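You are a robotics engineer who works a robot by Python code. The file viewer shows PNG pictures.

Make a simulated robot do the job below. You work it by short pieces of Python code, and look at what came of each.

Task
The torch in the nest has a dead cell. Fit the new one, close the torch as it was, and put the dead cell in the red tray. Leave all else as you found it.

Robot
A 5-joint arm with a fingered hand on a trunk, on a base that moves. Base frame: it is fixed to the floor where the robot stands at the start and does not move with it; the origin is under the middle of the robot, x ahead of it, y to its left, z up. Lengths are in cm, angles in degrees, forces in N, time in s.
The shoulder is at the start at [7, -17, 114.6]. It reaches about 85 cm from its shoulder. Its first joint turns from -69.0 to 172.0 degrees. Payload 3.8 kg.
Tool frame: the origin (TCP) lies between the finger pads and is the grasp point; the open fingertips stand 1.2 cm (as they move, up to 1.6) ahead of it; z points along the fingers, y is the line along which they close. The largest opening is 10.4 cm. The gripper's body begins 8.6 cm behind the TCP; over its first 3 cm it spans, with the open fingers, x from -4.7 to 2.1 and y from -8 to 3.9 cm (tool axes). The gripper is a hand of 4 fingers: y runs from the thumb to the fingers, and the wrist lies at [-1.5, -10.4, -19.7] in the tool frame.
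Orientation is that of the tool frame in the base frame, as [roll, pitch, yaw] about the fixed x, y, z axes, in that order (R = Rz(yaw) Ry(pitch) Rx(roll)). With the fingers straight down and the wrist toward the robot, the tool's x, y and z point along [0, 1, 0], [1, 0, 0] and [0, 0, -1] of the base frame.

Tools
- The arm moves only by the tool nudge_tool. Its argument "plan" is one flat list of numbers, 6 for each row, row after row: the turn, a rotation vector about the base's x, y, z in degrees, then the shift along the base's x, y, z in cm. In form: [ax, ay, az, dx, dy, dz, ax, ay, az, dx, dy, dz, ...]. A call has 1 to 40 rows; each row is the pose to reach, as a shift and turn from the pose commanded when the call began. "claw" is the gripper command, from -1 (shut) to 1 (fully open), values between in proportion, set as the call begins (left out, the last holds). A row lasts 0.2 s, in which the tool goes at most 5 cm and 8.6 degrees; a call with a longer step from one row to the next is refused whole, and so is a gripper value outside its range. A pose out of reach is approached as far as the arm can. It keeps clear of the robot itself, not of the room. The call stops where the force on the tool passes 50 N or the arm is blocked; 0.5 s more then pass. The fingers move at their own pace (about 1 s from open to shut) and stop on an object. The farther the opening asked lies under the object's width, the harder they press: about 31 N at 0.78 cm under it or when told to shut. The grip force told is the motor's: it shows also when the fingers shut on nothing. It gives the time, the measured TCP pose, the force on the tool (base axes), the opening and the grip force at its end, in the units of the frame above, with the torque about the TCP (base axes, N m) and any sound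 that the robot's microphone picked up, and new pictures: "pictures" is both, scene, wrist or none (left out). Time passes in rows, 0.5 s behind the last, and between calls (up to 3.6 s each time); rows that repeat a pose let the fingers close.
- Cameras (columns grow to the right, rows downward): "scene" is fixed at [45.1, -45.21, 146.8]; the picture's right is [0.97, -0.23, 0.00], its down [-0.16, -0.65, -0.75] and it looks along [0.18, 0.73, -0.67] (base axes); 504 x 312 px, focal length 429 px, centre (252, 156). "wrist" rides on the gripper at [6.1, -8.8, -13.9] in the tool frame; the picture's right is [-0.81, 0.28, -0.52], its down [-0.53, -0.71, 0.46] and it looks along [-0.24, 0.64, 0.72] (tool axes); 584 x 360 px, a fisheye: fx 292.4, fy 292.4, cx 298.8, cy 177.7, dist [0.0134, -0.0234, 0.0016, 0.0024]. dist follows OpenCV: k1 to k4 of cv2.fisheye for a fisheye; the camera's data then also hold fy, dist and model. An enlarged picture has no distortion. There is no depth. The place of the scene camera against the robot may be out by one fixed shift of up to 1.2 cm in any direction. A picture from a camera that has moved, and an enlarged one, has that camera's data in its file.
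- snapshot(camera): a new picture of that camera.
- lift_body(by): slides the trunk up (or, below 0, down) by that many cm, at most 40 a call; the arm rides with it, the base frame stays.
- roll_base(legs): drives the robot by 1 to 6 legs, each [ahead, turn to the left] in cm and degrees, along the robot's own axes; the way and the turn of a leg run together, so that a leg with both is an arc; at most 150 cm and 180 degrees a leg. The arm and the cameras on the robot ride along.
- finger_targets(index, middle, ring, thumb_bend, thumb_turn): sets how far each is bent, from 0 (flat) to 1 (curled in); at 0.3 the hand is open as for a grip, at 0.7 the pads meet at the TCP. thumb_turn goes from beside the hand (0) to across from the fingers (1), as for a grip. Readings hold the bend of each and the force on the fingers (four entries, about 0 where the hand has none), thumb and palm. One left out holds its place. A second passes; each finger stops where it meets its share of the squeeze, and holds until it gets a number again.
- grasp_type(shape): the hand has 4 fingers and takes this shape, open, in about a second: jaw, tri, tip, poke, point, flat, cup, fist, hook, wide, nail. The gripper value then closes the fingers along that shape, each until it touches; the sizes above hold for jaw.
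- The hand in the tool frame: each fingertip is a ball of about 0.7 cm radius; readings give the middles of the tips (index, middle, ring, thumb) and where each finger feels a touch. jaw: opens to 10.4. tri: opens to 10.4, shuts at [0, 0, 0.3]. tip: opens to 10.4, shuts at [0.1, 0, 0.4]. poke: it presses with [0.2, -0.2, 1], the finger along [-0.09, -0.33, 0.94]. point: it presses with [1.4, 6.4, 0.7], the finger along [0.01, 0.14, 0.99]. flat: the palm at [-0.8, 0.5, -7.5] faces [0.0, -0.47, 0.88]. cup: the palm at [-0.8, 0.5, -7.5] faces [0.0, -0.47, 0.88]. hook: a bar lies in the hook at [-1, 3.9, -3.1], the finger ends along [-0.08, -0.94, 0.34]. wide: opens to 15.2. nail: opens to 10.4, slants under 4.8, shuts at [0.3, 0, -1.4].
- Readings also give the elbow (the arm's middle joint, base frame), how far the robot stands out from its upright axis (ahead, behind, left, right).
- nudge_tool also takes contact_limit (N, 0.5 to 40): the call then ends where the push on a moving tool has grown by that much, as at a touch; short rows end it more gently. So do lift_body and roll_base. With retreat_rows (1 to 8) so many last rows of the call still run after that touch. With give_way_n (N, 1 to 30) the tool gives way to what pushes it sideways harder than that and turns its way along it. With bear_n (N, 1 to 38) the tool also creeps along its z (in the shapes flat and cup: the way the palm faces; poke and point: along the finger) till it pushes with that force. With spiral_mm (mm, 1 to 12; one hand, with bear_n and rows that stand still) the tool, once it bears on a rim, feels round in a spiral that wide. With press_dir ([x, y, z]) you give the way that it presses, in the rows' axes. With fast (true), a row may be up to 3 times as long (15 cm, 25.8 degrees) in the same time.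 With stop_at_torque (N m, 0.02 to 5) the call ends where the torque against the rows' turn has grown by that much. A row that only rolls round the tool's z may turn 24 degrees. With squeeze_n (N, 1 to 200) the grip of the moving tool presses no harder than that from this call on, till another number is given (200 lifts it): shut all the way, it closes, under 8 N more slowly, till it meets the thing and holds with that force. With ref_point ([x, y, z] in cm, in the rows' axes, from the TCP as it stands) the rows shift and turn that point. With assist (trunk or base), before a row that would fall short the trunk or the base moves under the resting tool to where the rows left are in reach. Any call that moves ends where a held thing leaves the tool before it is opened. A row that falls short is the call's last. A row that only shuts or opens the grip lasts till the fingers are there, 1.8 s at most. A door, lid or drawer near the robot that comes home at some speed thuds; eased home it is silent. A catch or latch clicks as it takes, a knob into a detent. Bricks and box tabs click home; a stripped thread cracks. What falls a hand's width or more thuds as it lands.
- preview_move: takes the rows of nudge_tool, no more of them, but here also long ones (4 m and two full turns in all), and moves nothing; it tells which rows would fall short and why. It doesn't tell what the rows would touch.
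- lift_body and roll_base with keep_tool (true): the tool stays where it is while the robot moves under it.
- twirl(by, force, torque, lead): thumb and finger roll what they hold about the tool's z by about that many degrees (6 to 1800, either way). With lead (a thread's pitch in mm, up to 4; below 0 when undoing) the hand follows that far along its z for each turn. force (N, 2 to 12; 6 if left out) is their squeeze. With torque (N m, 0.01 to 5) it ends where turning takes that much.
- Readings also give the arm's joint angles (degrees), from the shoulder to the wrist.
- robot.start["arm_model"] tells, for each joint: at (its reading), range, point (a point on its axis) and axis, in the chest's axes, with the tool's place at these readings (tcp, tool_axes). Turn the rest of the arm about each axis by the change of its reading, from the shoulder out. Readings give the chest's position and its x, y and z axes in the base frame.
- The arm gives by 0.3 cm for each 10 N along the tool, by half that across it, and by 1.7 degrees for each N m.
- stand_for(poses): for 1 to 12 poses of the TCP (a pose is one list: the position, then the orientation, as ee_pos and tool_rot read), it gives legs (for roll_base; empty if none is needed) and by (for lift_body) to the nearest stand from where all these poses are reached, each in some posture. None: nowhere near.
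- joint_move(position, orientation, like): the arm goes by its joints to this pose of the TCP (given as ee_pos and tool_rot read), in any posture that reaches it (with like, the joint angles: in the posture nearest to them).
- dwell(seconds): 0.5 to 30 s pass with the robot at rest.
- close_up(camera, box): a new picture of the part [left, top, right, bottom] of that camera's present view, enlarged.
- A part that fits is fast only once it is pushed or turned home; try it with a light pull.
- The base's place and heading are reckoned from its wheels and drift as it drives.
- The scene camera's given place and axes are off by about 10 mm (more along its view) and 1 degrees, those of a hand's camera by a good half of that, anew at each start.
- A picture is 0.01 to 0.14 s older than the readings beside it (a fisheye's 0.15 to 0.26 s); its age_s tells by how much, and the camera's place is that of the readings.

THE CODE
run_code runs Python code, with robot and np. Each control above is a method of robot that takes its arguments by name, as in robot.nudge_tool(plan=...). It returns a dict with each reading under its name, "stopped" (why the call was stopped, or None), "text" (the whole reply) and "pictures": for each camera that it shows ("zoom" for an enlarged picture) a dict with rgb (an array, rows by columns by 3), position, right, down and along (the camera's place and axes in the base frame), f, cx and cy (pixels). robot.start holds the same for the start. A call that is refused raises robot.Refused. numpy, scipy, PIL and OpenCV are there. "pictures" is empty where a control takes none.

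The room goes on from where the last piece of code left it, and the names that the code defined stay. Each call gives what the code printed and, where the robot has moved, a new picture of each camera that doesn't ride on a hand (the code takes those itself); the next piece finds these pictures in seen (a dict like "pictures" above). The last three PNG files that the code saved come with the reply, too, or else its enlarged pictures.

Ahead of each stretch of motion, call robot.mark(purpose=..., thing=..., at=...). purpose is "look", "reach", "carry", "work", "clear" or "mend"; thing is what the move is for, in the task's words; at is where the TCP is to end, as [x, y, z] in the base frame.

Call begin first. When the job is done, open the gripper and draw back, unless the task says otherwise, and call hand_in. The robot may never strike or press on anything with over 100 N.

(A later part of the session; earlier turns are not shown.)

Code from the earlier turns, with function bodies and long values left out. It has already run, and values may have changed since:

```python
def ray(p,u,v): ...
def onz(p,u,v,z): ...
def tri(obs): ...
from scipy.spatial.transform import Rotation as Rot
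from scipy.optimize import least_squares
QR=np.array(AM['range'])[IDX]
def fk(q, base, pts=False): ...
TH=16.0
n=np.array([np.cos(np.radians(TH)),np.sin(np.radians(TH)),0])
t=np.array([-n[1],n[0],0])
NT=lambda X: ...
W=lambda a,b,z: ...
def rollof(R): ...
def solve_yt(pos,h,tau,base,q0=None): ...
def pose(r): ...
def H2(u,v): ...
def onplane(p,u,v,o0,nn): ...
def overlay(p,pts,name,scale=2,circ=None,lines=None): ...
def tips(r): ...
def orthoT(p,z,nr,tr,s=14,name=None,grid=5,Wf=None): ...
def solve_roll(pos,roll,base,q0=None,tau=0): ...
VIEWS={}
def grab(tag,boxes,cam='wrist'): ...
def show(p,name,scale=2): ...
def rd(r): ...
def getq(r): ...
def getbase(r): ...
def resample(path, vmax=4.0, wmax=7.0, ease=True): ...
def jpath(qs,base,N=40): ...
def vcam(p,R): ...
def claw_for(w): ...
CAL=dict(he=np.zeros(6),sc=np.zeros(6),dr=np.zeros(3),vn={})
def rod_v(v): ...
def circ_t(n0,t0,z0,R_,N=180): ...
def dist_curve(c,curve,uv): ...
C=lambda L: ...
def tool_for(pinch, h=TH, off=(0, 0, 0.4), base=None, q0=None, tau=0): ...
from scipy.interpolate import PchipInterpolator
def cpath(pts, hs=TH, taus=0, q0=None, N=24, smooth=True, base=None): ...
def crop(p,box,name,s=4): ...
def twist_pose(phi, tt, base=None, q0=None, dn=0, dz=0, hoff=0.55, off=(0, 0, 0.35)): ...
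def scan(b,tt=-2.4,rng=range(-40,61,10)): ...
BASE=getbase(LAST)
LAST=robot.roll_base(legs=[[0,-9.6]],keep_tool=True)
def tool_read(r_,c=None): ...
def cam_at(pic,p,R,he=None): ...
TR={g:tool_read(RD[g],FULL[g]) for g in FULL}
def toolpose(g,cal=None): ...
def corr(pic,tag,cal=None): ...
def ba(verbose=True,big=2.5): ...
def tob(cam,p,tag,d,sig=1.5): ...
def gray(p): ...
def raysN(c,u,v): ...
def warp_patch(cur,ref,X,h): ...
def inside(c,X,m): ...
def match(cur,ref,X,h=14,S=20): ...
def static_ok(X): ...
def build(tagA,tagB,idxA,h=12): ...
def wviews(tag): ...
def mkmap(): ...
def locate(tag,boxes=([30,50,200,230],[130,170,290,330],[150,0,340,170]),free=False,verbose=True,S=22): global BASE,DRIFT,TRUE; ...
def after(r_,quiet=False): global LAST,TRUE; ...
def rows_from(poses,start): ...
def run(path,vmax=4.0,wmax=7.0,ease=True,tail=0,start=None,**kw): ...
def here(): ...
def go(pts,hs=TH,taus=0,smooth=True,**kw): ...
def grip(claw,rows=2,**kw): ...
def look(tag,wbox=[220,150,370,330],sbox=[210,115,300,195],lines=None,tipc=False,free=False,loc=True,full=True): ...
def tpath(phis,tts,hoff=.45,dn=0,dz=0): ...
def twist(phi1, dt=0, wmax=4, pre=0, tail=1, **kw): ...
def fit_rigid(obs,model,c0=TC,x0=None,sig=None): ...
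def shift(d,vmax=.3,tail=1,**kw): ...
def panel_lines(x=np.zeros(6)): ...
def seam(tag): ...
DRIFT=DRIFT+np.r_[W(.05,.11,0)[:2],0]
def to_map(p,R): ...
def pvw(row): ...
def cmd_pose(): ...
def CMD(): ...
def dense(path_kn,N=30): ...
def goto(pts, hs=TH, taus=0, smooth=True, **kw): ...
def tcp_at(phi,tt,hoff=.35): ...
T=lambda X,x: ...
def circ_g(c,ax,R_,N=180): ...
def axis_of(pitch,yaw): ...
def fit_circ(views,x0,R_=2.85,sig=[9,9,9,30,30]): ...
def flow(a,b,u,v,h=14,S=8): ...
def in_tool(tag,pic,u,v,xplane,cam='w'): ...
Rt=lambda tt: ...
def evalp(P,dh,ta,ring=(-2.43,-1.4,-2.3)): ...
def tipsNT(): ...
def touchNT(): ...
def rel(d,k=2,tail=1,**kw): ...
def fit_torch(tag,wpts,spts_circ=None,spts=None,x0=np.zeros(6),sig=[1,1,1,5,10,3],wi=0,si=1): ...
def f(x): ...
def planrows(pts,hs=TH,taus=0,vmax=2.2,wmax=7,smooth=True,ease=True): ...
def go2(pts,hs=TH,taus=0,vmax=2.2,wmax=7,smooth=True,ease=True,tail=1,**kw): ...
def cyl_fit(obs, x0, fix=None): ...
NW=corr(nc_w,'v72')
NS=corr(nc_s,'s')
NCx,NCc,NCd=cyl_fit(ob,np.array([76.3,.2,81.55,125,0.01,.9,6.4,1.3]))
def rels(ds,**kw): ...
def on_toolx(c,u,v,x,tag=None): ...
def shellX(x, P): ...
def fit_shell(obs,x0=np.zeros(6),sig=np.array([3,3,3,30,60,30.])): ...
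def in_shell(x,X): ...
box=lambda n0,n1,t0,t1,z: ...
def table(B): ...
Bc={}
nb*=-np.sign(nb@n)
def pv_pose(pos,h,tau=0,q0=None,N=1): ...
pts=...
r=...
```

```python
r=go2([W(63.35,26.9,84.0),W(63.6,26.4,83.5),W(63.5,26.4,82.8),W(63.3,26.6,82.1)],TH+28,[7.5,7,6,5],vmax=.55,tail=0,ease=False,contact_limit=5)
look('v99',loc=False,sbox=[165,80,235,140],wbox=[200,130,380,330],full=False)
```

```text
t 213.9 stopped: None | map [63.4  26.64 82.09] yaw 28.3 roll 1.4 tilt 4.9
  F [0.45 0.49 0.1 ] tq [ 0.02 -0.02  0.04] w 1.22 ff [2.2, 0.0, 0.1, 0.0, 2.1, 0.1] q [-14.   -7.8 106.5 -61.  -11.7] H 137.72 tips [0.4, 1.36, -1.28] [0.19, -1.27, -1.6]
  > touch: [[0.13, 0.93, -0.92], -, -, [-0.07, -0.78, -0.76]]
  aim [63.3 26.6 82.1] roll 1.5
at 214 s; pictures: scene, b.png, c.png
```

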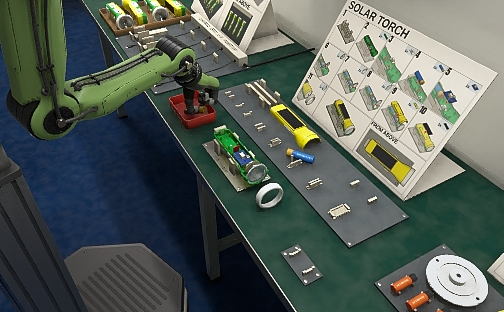

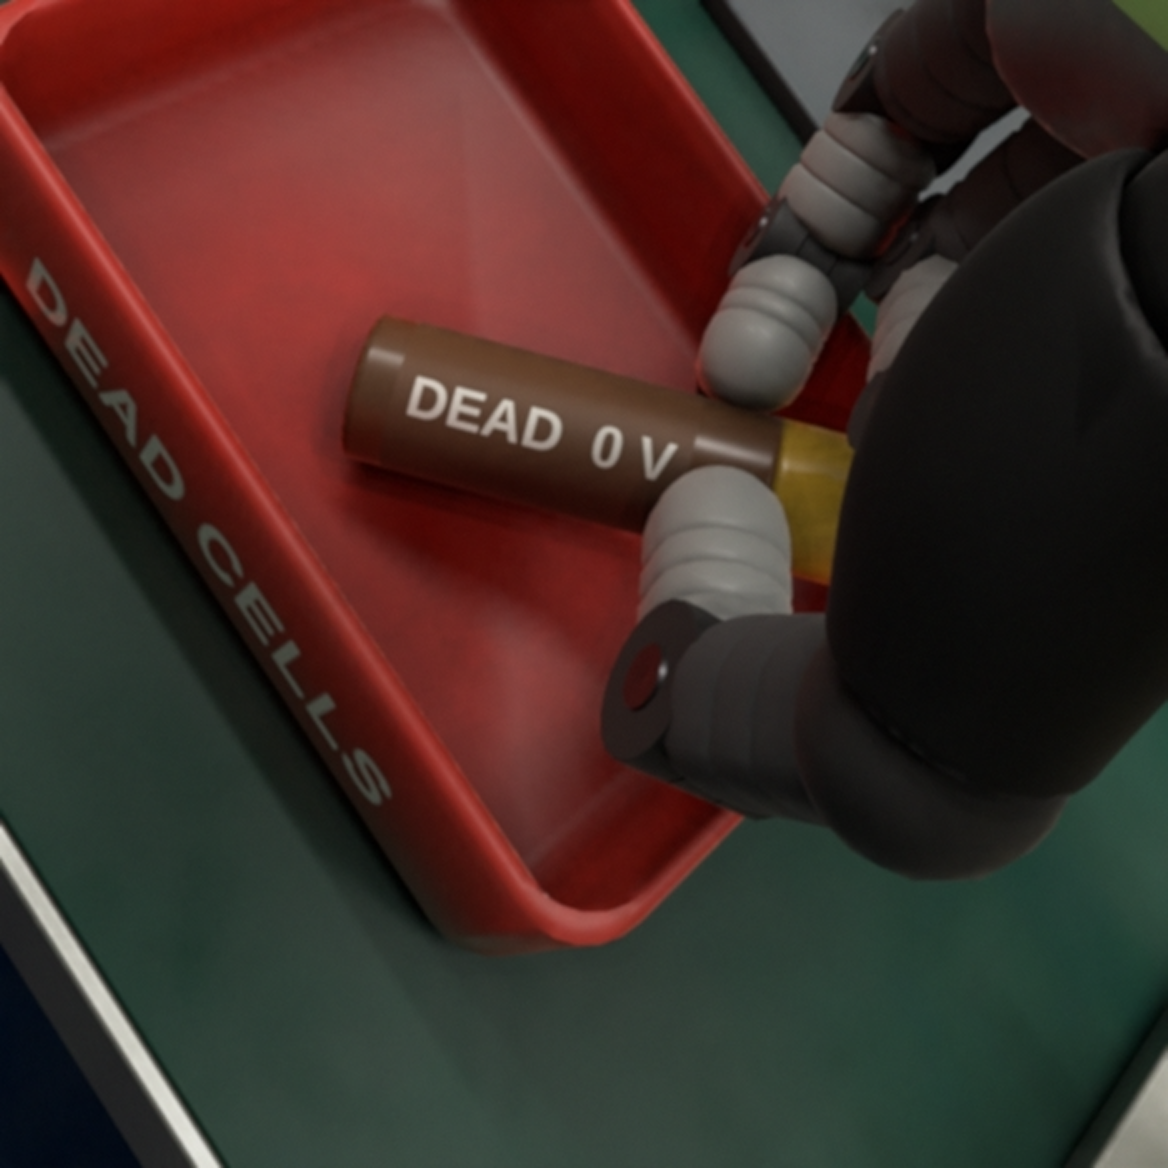

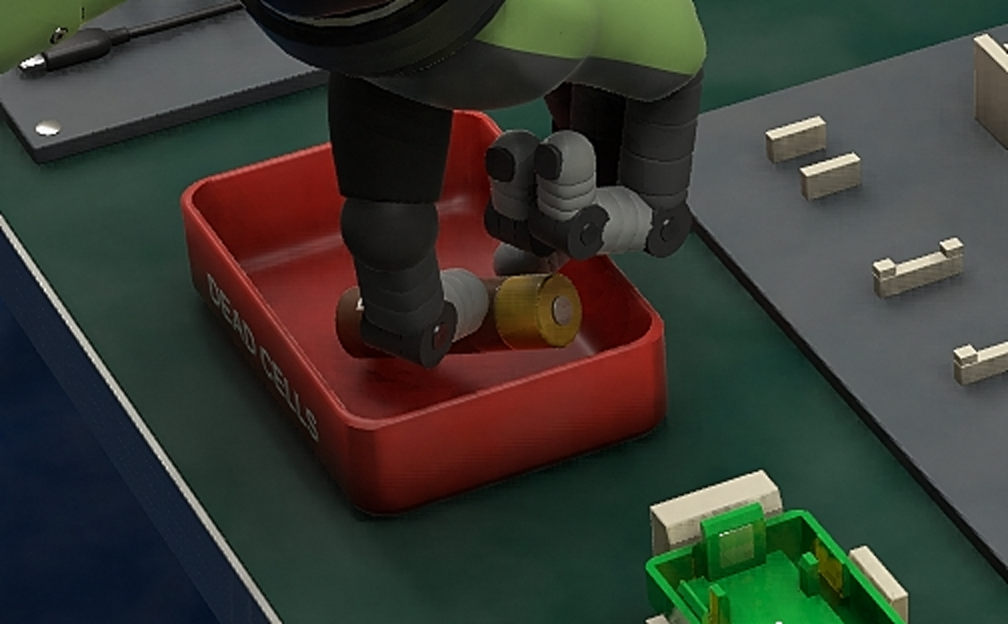

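```python
robot.mark(purpose='clear',thing='dead cell',at=[float(x) for x in W(64.5,25.5,87)])
r=rels([(0,0,0),(0,0,0),(0,0,.3),(.2,-.2,1.6),(.7,-.7,3.4),(1.2,-1.2,4.9)],claw=claw_for(2.5))
hob={'wallF-':((502,396),(612,584)),'wallF+':((487,385),(586,575)),'wallN-':((285,478),(592,913)),'blkF-':((524,412),(545,521)),'blkF+':((511,403),(530,517)),'postF':((338,290),(521,634))}
HP={}
for k,(a,b) in hob.items():
    X,e=tri([(NS,*H2(*a)),(NW,*H2(*b))]); HP[k]=X; e2=np.cross([0,0,1.],NCd)
    print(k,NT(X),e,'along(+gold) %.2f side(+near) %.2f'%((X-NCc)@NCd,(X-NCc)@e2))
X=onz(NS,*H2(536,466),80.85); print('base',NT(X),'along %.2f side %.2f'%((X-NCc)@NCd,(X-NCc)@e2))
s_=robot.close_up(camera='scene',box=[165,80,235,140])['pictures']['zoom']; show(s_,'a.png')
```

```text
t 217.2 stopped: None | map [64.39 25.63 86.92] yaw 28.0 roll 0.7 tilt 4.7
  F [0.03 0.1  0.1 ] tq [-0.    0.02  0.01] w 2.58 ff [0.1, 0.0, 0.0, 0.0, 0.1, 0.0] q [-12.6  -6.7 115.3 -71.  -11.1] H 137.72 tips [0.14, 2.05, -1.4] [0.25, -2.03, -1.39]
wallF- [75.59 -1.23 82.03] [0.0, 0.0] along(+gold) -0.75 side(+near) 1.60
wallF+ [75.58 -0.97 81.98] [0.01, 0.01] along(+gold) -0.54 side(+near) 1.46
wallN- [72.95 -1.22 82.07] [0.03, 0.03] along(+gold) 0.71 side(+near) 3.80
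blkF- [76.11 -0.95 81.36] [0.01, 0.01] along(+gold) -0.81 side(+near) 1.01
blkF+ [76.08 -0.77 81.36] [0.0, 0.0] along(+gold) -0.64 side(+near) 0.94
postF [74.56  0.28 82.75] [0.0, 0.0] along(+gold) 1.07 side(+near) 1.63
base [76.12 -1.24 80.85] along -1.05 side 1.16
at 217 s; pictures: scene, a.png
```

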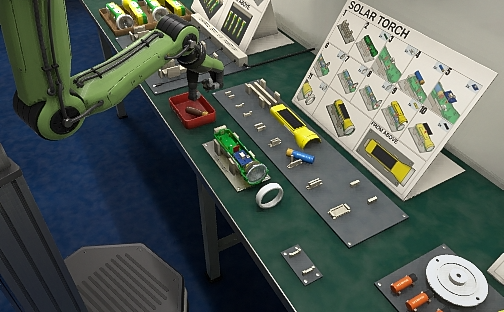

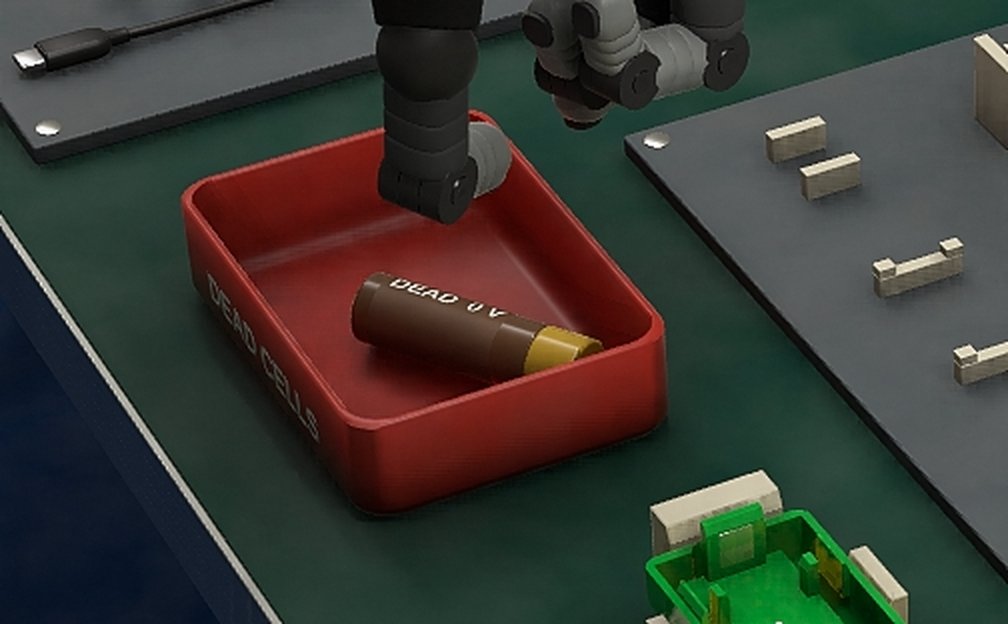

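```python
pin=NCc-NCd*1.75; HC=TH+np.degrees(np.arctan2(NCd@t,NCd@n))+90-360; print('pin',NT(pin),'HC-TH',HC-TH)
QF=np.array([37,20,30,-103,148.])
for z,tau in [(.45,0),(.45,2),(.45,3),(2.5,4),(3.5,5),(4.5,7),(5.5,10),(6.5,13)]:
    q,e,ro=solve_yt(pin+[0,0,z],HC,tau,BASE,QF); print(z,tau,q.round(0),'e %.2f roll %.1f'%(e,ro))
KEYP={'tcp':(0,0,1),'thumb':(0,-7,0),'index':(0,7,0),'cam':(6.1,-8.8,-13.9),'wrist':(-1.5,-10.4,-19.7)}
def report(Q,step=4):
    for q in Q[::step]:
        p_,R_=fk(q,BASE); K={k:p_+R_@np.array(v) for k,v in KEYP.items()}
        print(q.round(0),'tcp',NT(p_).round(1),'lean %.0f'%np.degrees(np.arccos(-R_[2,2])),'minz %.1f'%min(x[2] for x in K.values()),'board %.1f'%min((x-Bc['BL'])@nb for x in K.values()))
qpre,e,ro=solve_yt(pin+[0,0,3.6],HC,5,BASE,QF)
def q_at(pos,q6,q7,q0):
    f=lambda x:fk(np.r_[x,q6,q7],BASE)[0]-pos
    s=least_squares(f,q0[:3],bounds=(QR[:3,0],QR[:3,1])); return np.r_[s.x,q6,q7],np.linalg.norm(s.fun)
def pos_path(pts,q6s,q7s,N=40,q0=None):
    Y=np.c_[np.array(pts),q6s,q7s]; d=np.r_[0,np.cumsum(np.linalg.norm(np.diff(Y*[1,1,1,.2,.2],axis=0),axis=1)+1e-6)]
    Z=PchipInterpolator(d,Y)(np.linspace(0,d[-1],N)); q=getq(LAST) if q0 is None else q0; Q=[]; w=0
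    for z in Z: q,e=q_at(z[:3],z[3],z[4],q); Q.append(q); w=max(w,e)
    return np.array(Q),w
qn=getq(LAST)
Q,w=pos_path([TRUE[0],W(68,18,91),W(73.5,6,91),pin+[0,0,7],pin+[0,0,3.6]],[qn[3],-85,-103,-113,qpre[3]],[qn[4],35,110,qpre[4]-3,qpre[4]]); print(w); report(Q,3)
```

```text
pin [77.48 -1.18 81.5 ] HC-TH -146.5331622612602
0.45 0 [  36.   20.   32. -103.  148.] e 0.00 roll -2.3
0.45 2 [  31.   20.   42. -106.  152.] e 0.00 roll 1.5
0.45 3 [  29.   20.   45. -106.  153.] e 0.00 roll 3.0
2.5 4 [  26.   21.   56. -111.  155.] e 0.00 roll 5.5
3.5 5 [  24.   21.   61. -113.  156.] e 0.00 roll 7.1
4.5 7 [  21.   21.   67. -114.  158.] e 0.00 roll 9.6
5.5 10 [  18.   22.   74. -115.  161.] e 0.00 roll 12.7
6.5 13 [  16.   22.   80. -115.  164.] e 0.00 roll 15.5
2.383795643413488e-10
[-12.  -7. 115. -71. -11.] tcp [64.4 25.6 86.9] lean 5 minz 85.9 board 18.3
[-12.  -2. 118. -75.   2.] tcp [65.4 23.5 88.5] lean 7 minz 87.6 board 17.8
[-11.   2. 120. -79.  15.] tcp [66.4 21.3 90. ] lean 9 minz 89.0 board 17.3
[-10.   6. 121. -83.  28.] tcp [67.5 19.2 90.9] lean 11 minz 89.8 board 16.7
[ -9.  10. 121. -87.  41.] tcp [68.5 17.  91. ] lean 14 minz 89.6 board 16.0
[ -7.  14. 119. -90.  55.] tcp [69.5 14.7 91. ] lean 16 minz 89.4 board 15.6
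[ -6.  17. 118. -94.  70.] tcp [70.5 12.5 91. ] lean 18 minz 89.2 board 15.5
[ -5.  19. 116. -97.  84.] tcp [71.5 10.2 91. ] lean 19 minz 89.1 board 15.7
[  -4.   21.  114. -100.   98.] tcp [72.5  7.9 91. ] lean 20 minz 89.0 board 16.1
[  -2.   23.  111. -103.  112.] tcp [73.7  5.7 91. ] lean 21 minz 89.0 board 16.6
[   1.   24.  105. -107.  127.] tcp [75.2  2.9 90.7] lean 22 minz 88.7 board 16.0
[   7.   24.   96. -111.  142.] tcp [76.7  0.2 89.9] lean 21 minz 88.0 board 12.8
[  12.   24.   86. -113.  152.] tcp [77.5 -1.2 88.6] lean 20 minz 87.0 board 10.3
[  24.   21.   61. -113.  156.] tcp [77.5 -1.2 85.1] lean 9 minz 84.1 board 7.2
at 217 s; pictures: none, as the robot has not moved
```

```python
def runQ(Q,vmax=2.2,wmax=7.0,tail=1,ease=True,**kw):
    path=[fk(q,BASE) for q in Q]; 
    # blend the model's offset out along the path
    dp=TRUE[0]-path[0][0]; dR=Rot.from_matrix(TRUE[1]@path[0][1].T).as_rotvec(); N=len(path)
    path=[(p_+dp*max(0,1-3*i/N),Rot.from_rotvec(dR*max(0,1-3*i/N)).as_matrix()@R_) for i,(p_,R_) in enumerate(path)]
    rows=resample(path,vmax,wmax,ease); pl=rows_from(rows+[rows[-1]]*tail,TRUE); assert len(pl)<=240,len(pl)//6
    tx=robot.preview_move(plan=pl[:6*len(rows)])['text']
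    if not tx.startswith('every'): print('NOT MOVED:',len(rows),tx); return None
    if kw.pop('dry',False): print('ok',len(rows)); return None
    r_=after(robot.nudge_tool(plan=pl,**kw)); print('  aim',NT(rows[-1][0]),'roll %.1f'%rollof(rows[-1][1])); return r_
runQ(Q,vmax=2.5,wmax=7.5,dry=True)
```

```text
ok 26
at 217 s; pictures: scene
```

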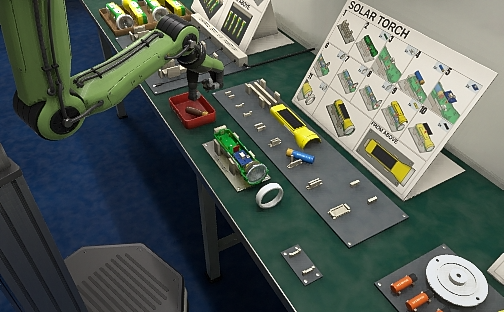

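```python
robot.mark(purpose='reach',thing='new cell',at=[float(x) for x in pin+[0,0,.45]])
r=after(robot.grasp_type(shape='tip'))
r=runQ(Q,vmax=2.5,wmax=7.5,claw=claw_for(3.2),squeeze_n=200)
assert r is not None
look('v100',loc=False,sbox=[272,128,332,178],wbox=[200,130,380,330],tipc=True)
```

```text
t 218.1 stopped: None | map [64.52 25.66 87.02] yaw 28.1 roll 0.7 tilt 4.7
  F [-0.11  0.34  0.  ] tq [ 0.01 -0.02  0.03] w 9.42 ff [0.0, 0.0, 0.0, 0.1, 0.0, 0.1] q [-12.5  -6.7 115.3 -71.1 -11.1] H 137.72 tips [-0.06, 5.36, 0.39] [0.1, -5.88, 0.24]
t 224.6 stopped: None | map [77.48 -1.24 85.28] yaw -146.5 roll 7.4 tilt 5.1
  F [ 0.7 -0.1 -0.5] tq [ 0.03 -0.02 -0.02] w 3.04 ff [0.0, 0.1, 0.1, 0.0, 0.0, 0.0] q [  23.2   21.1   62.  -113.5  156.1] H 137.73 tips [-0.01, 2.31, 0.35] [0.02, -2.42, 0.31]
  aim [77.48 -1.18 85.1 ] roll 7.1
at 225 s; pictures: scene, a.png, b.png, c.png
```

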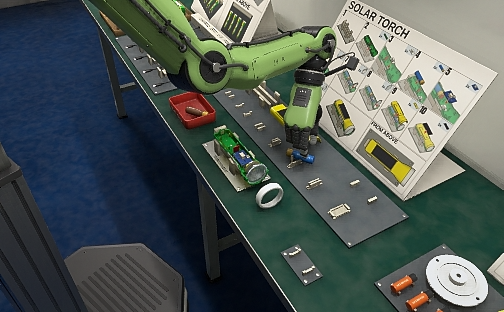

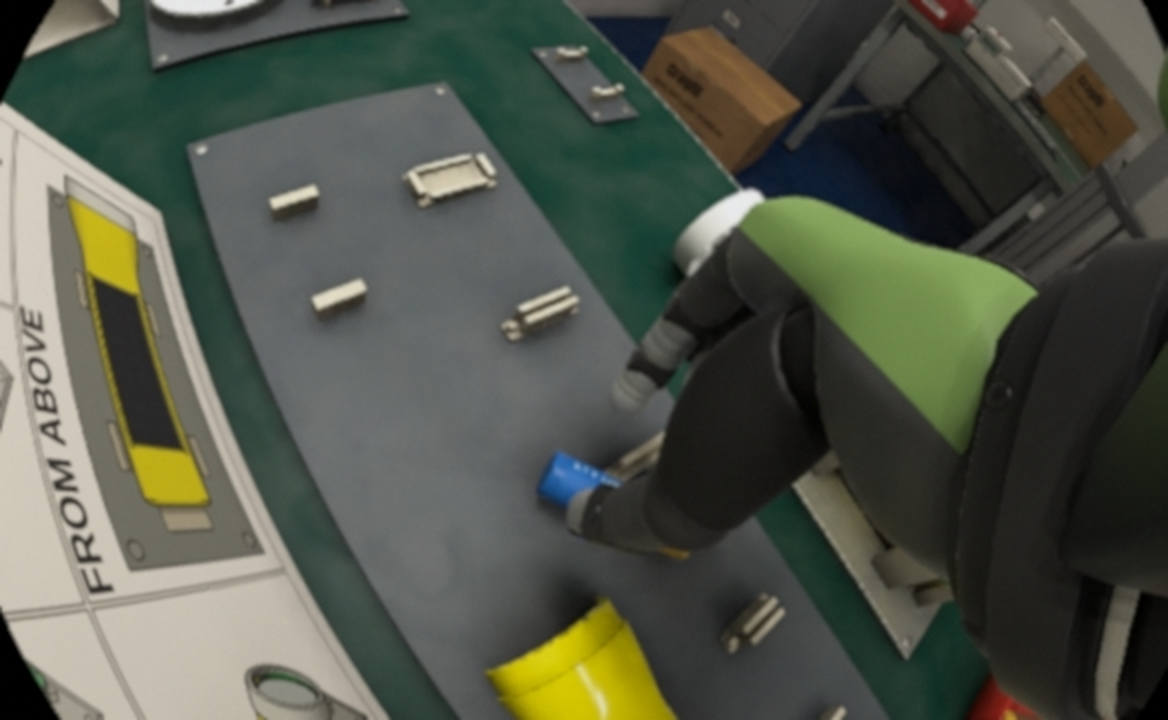

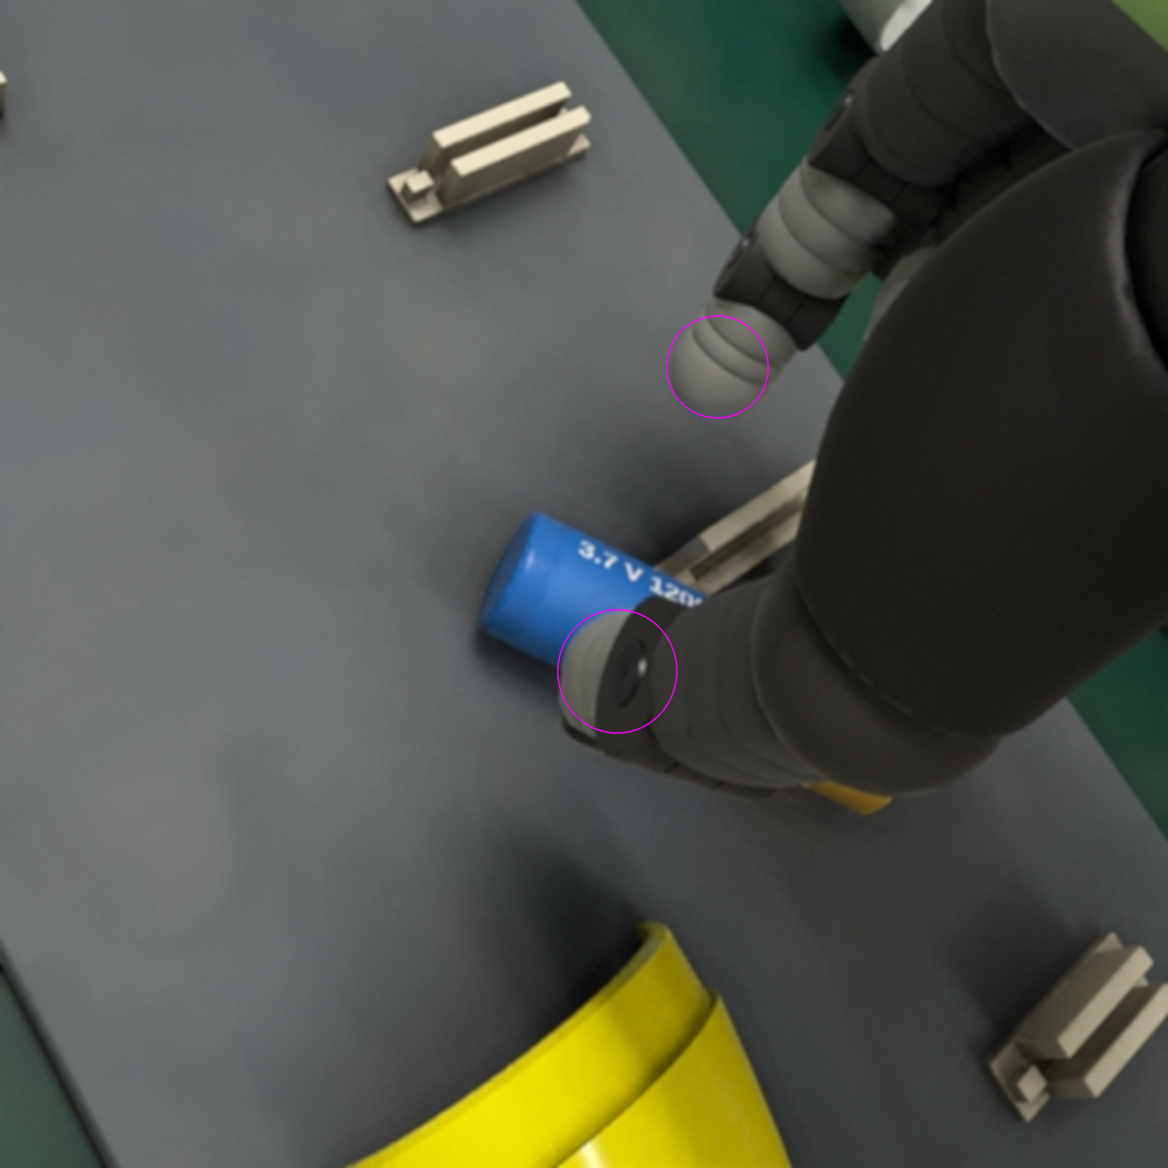

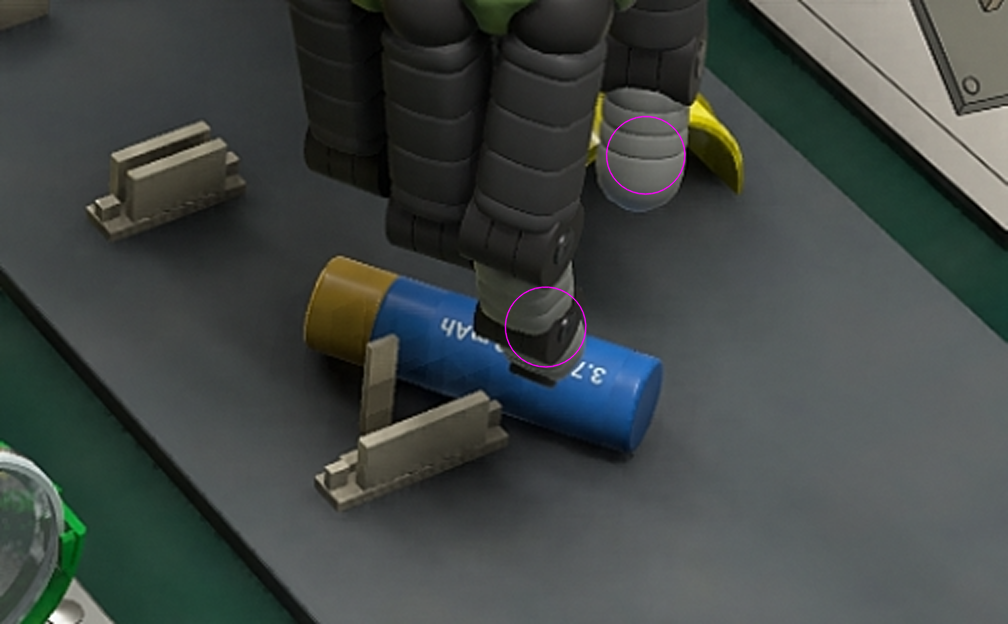

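```python
wz=robot.close_up(camera='wrist',box=[260,205,355,300])['pictures']['zoom']; VIEWS['v100'].append(wz)
def cyl_lines(c,d,R_=.9,L_=6.45,cam=None):
    e1=np.cross(d,[0,0,1.]); e1/=np.linalg.norm(e1); e2=np.cross(d,e1); aa=np.linspace(0,2*np.pi,48)
    out=[[c+d*s_+R_*(np.cos(a)*e1+np.sin(a)*e2) for a in aa] for s_ in (-L_/2,L_/2,L_/2-1.27)]
    if cam is not None:
        v=c-cam['position']; m=np.cross(d,v); m/=np.linalg.norm(m)
        out+=[[c-d*L_/2+s_*R_*m,c+d*L_/2+s_*R_*m] for s_ in (1,-1)]
    return out
cz=corr(wz,'v100'); overlay(cz,list(HP.values()),'a.png',lines=cyl_lines(NCc,NCd,L_=6.4,cam=cz))
sz=robot.close_up(camera='scene',box=[285,135,320,170])['pictures']['zoom']; pp,RR=TRUE
overlay(corr(sz,'s'),list(HP.values()),'b.png',lines=cyl_lines(NCc,NCd,L_=6.4),circ=[(pp+RR@np.array(LAST['fingertips'][i]),.7) for i in (0,3)])
```

```text
at 225 s; pictures: a.png, b.png
```

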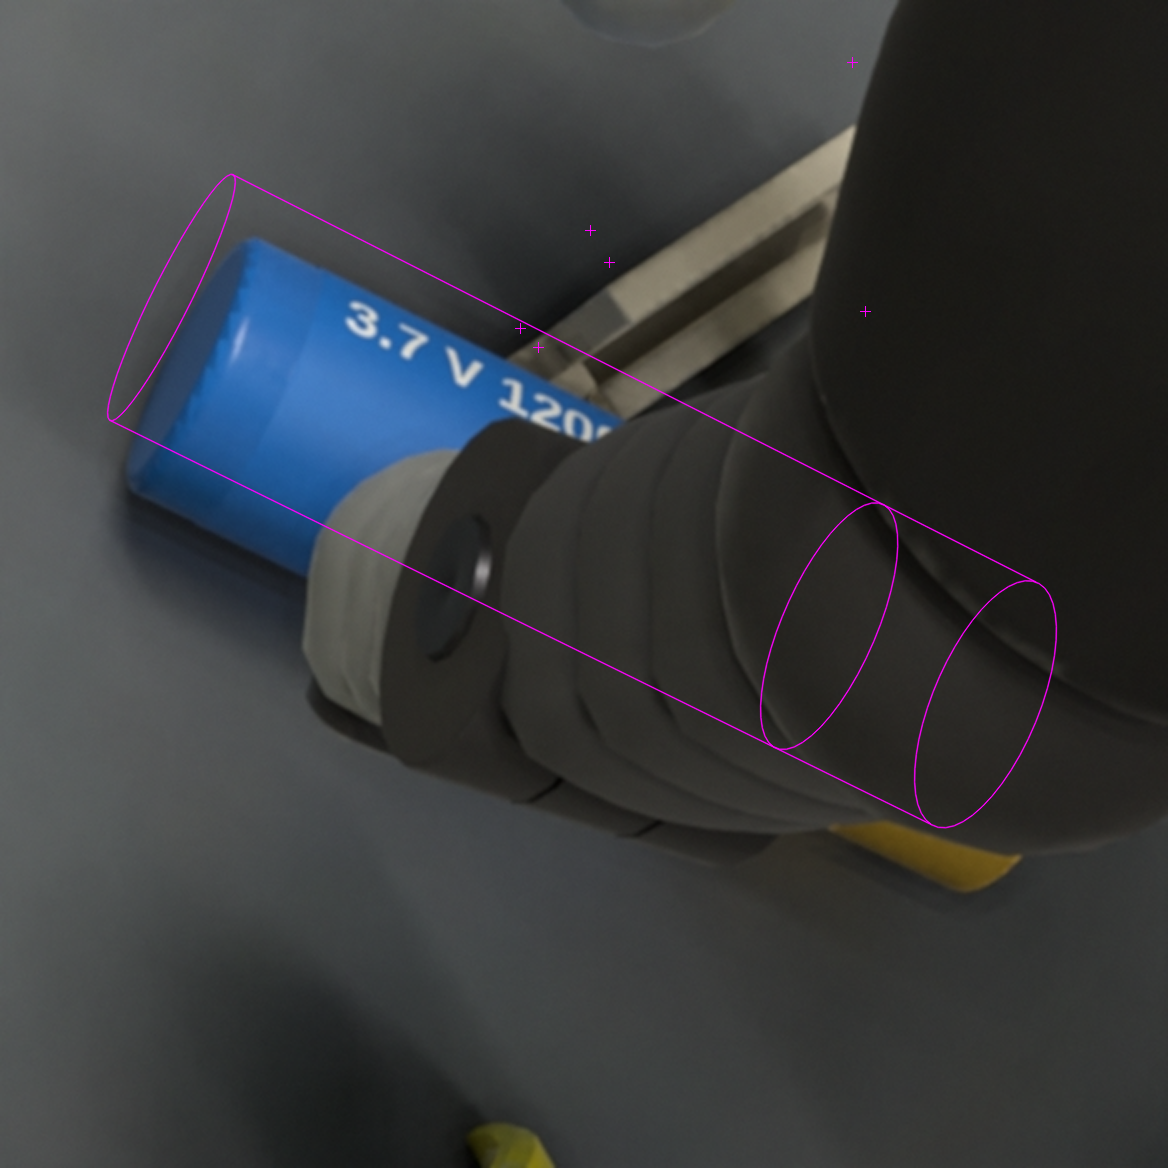

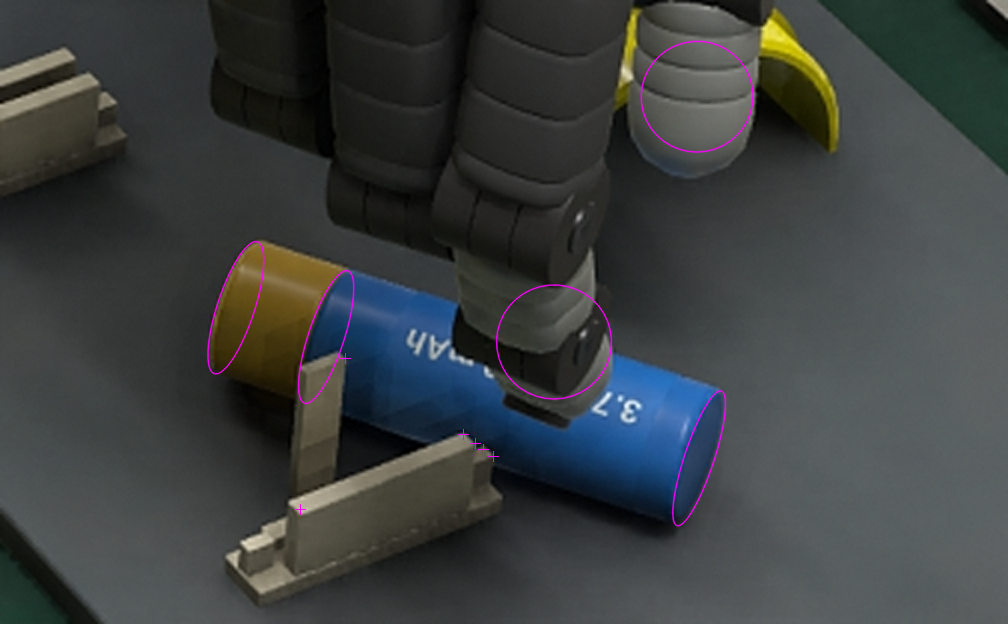

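```python
def fit_hand(tag,pic,pts,cylobs,cyl,sobs=(),spic=None,sig=(.6,.6,.3,.3,.3,.5)):
    p0,R0_=TR[tag]; c,d,R_,L_=cyl
    def f(x):
        p_,Rr=p0+x[:3],rod_v(x[3:])@R0_; cam=cam_at(pic,p_,Rr,CAL['he']); out=[]
        for X,u,v in pts:
            o,rd=ray(cam,*H2(u,v)); e=X-o; out+=list((e-rd*(e@rd))/.03)
        for u,v,k in cylobs:
            o,rd=ray(cam,*H2(u,v))
            if k=='side':
                m=np.cross(rd,d); m/=np.linalg.norm(m); out.append((abs((c-o)@m)-R_)/.03)
            else:
                cc=c+d*{'gold':L_/2,'end':-L_/2,'band':L_/2-1.27}[k]; e1=np.cross(d,[0,0,1.]); e1/=np.linalg.norm(e1); e2=np.cross(d,e1); aa=np.linspace(0,2*np.pi,720)
                P_=cc+R_*(np.cos(aa)[:,None]*e1+np.sin(aa)[:,None]*e2)-o; out.append(np.linalg.norm(P_-np.outer(P_@rd,rd),axis=1).min()/.05)
        for Pt,u,v in sobs:
            o,rd=ray(corr(spic,'s'),*H2(u,v)); e=p_+Rr@np.array(Pt)-o; out+=list((e-rd*(e@rd))/.08)
        return np.r_[out,x/np.array(sig)]
    s=least_squares(f,np.array([-.25,-.25,-.01,.01,.01,.01]),loss='soft_l1'); x=s.x
    print('hand corr',NT(x[:3]),x[3:].round(2),'res',np.abs(s.fun[:-6]).round(1).max()); return p0+x[:3],rod_v(x[3:])@R0_
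ft=LAST['fingertips']
pf,Rf=fit_hand('v100',wz,[(HP['wallF-'],607,290),(HP['wallF+'],627,321)],[(300,262,'side'),(480,345,'side'),(610,411,'side'),(170,511,'side'),(290,570,'side'),(900,865,'side'),(128,470,'end'),(246,240,'end'),(1000,878,'gold')],(NCc,NCd,.9,6.4),[(ft[3],692,118),(ft[0],553,362)],sz)
print(NT(pf),NT(TRUE[0]))
TR['v100']=(pf,Rf); cz=corr(wz,'v100'); overlay(cz,list(HP.values()),'a.png',lines=cyl_lines(NCc,NCd,L_=6.4,cam=cz))
overlay(corr(sz,'s'),[],'b.png',circ=[(pf+Rf@np.array(LAST['fingertips'][i]),.7) for i in (0,3)])
```

```text
hand corr [-0.19 -0.39 -0.06] [-0.13 -0.12 -0.02] res 1.5
[77.29 -1.64 85.22] [77.48 -1.24 85.28]
at 225 s; pictures: a.png, b.png
```

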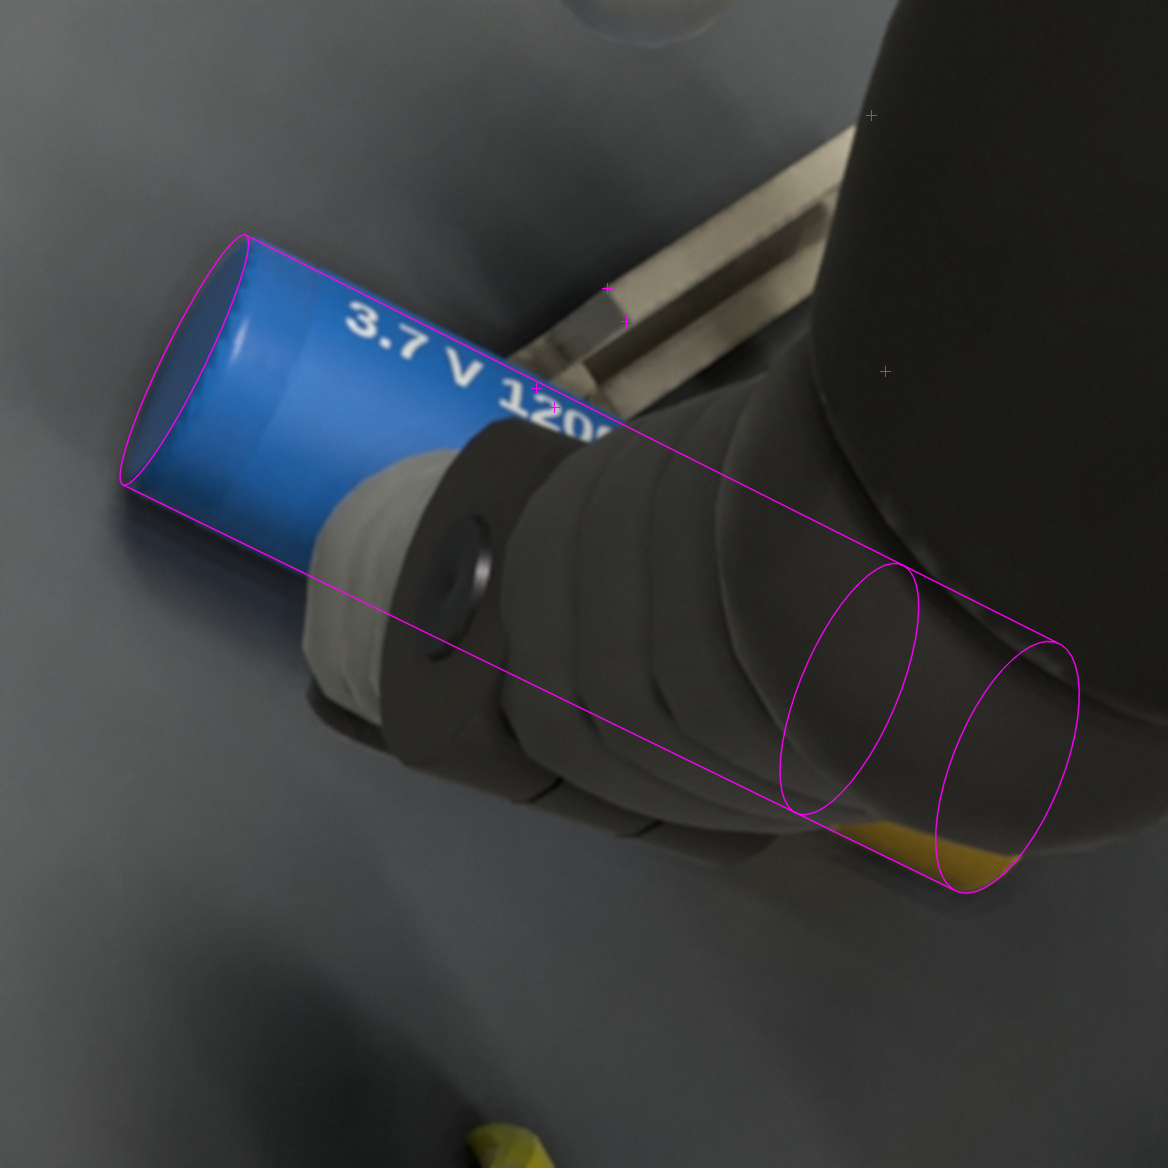

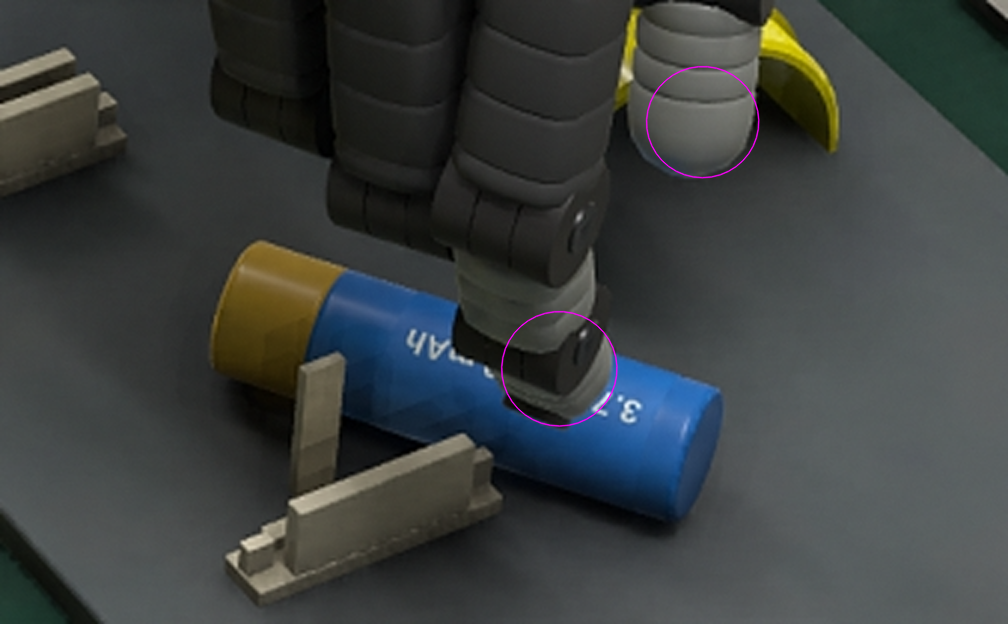

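```python
dd=pf-TRUE[0]+NCd*.04
DRIFT=DRIFT+np.r_[dd[:2],0]; BASE=(BASE[0]+dd[0],BASE[1]+dd[1],BASE[2],BASE[3]); TRUE=(TRUE[0]+dd,Rf)
pin=NCc-NCd*1.78; yv=np.array([np.cos(np.radians(HC)),np.sin(np.radians(HC)),0])
tgt=pin+yv*.05; tgt[2]=81.95
r=go2([tgt+[0,0,1.9],tgt],HC,[3.5,1.5],vmax=.55,tail=1,contact_limit=3)
assert r is not None
touchNT()
look('v101',loc=False,sbox=[285,135,320,170],wbox=[255,160,365,290],tipc=True,full=False)
```

```text
t 226.7 stopped: None | map [77.63 -1.27 81.91] yaw -146.5 roll 0.1 tilt 1.5
  F [-0.19  0.06  0.2 ] tq [ 0.02 -0.05  0.03] w 3.05 ff [0.1, 0.1, 0.0, 0.0, 0.1, 0.1] q [  33.    20.    38.1 -104.6  150.7] H 137.73 tips [-0.01, 2.31, 0.35] [0.02, -2.42, 0.31]
  aim [77.45 -1.23 81.95] roll 0.1
at 227 s; pictures: scene, b.png, c.png
```

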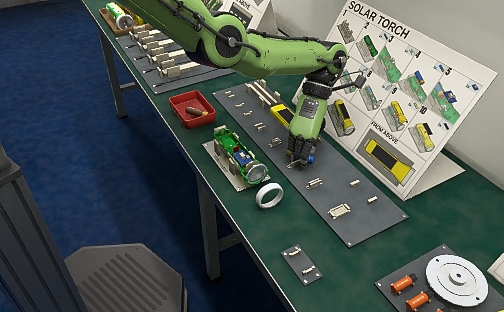

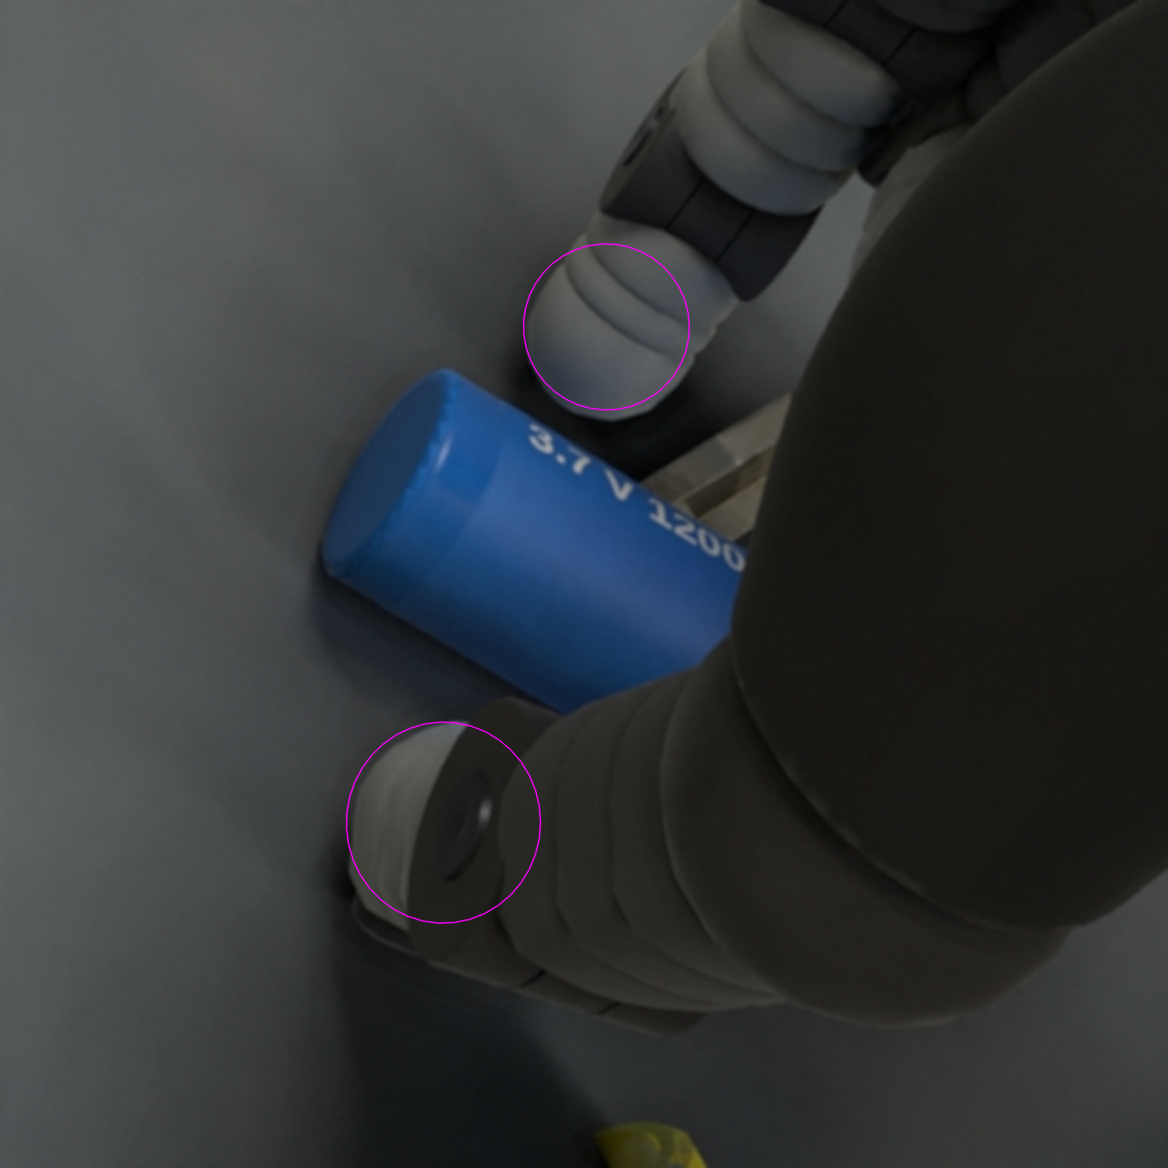

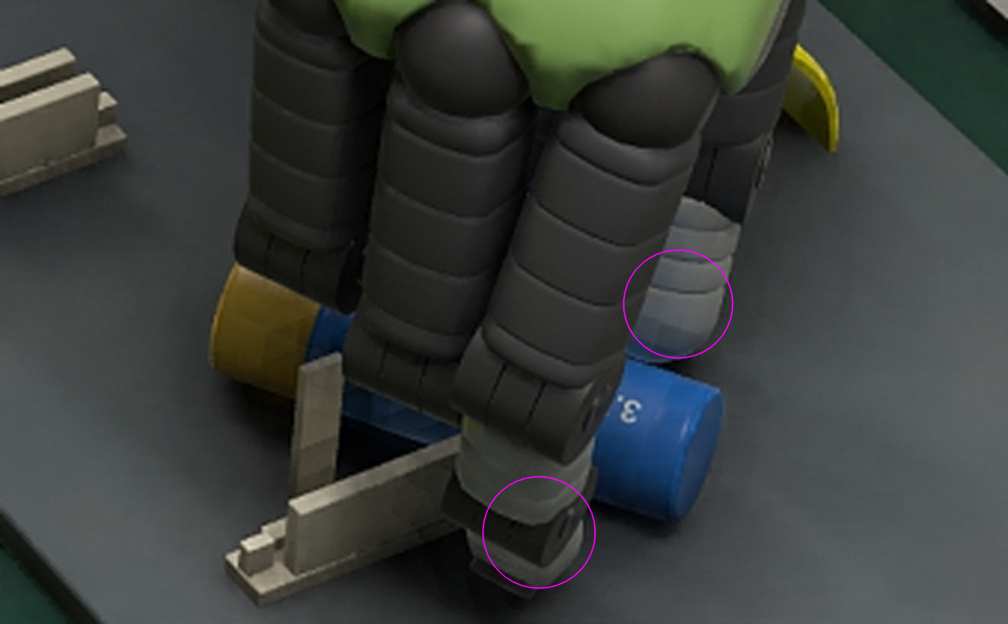

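```python
r=rels([(-.04,-.03,0)]*5,claw=-1,squeeze_n=9); touchNT(); print(LAST['fingertips'])
assert 1.0<r['grip_width']<1.9
robot.mark(purpose='carry',thing='new cell',at=[float(x) for x in W(63.3,11.6,85.8)])
p_=TRUE[0]
r=go2([p_+[0,0,1.0]-yv*.1,p_+[0,0,2.6]-yv*.15],HC,[2.5,4.5],vmax=.7,tail=1); touchNT()
look('v102',loc=False,sbox=[285,135,320,170],wbox=[255,160,365,290],tipc=False,full=True)
```

```text
t 229.0 stopped: None | map [77.66 -1.27 81.91] yaw -146.5 roll 0.2 tilt 1.5
  F [ 0.65 -0.29  0.7 ] tq [ 0.02  0.02 -0.02] w 1.43 ff [8.1, 0.0, 0.0, 0.0, 8.6, 0.0] q [  33.    20.    38.2 -104.6  150.7] H 137.72 tips [0.16, 1.42, 0.42] [0.01, -1.4, 0.3]
  > mean force: [0.63, 0.33, 0.08]
  > touch: [[0.13, 0.96, 0.42], -, -, [-0.01, -0.82, 0.26]]
touch index [76.94 -1.9  81.47] r 14.12 ang 104.0
touch thumb [78.35 -0.8  81.67] r 15.44 ang 102.0
[[0.16, 1.42, 0.42], [-0.82, -0.25, -5.78], [-2.54, -0.51, -6.5], [0.01, -1.4, 0.3]]
t 230.7 stopped: None | map [77.68 -1.29 84.4 ] yaw -146.3 roll 5.4 tilt 4.3
  F [-0.26  0.18 -0.4 ] tq [-0.03 -0.03 -0.01] w 1.42 ff [8.4, 0.1, 0.1, 0.0, 8.3, 0.0] q [  25.7   20.6   56.6 -111.8  154.5] H 137.73 tips [0.16, 1.42, 0.42] [0.01, -1.4, 0.3]
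  > touch: [[0.18, 1.04, 0.4], -, -, [-0.01, -0.77, 0.23]]
  aim [77.79 -1.18 84.51] roll 5.4
touch index [76.96 -2.03 83.94] r 13.75 ang 93.9
touch thumb [78.34 -0.86 84.23] r 15.11 ang 92.5
at 231 s; pictures: scene, a.png, b.png, c.png
```

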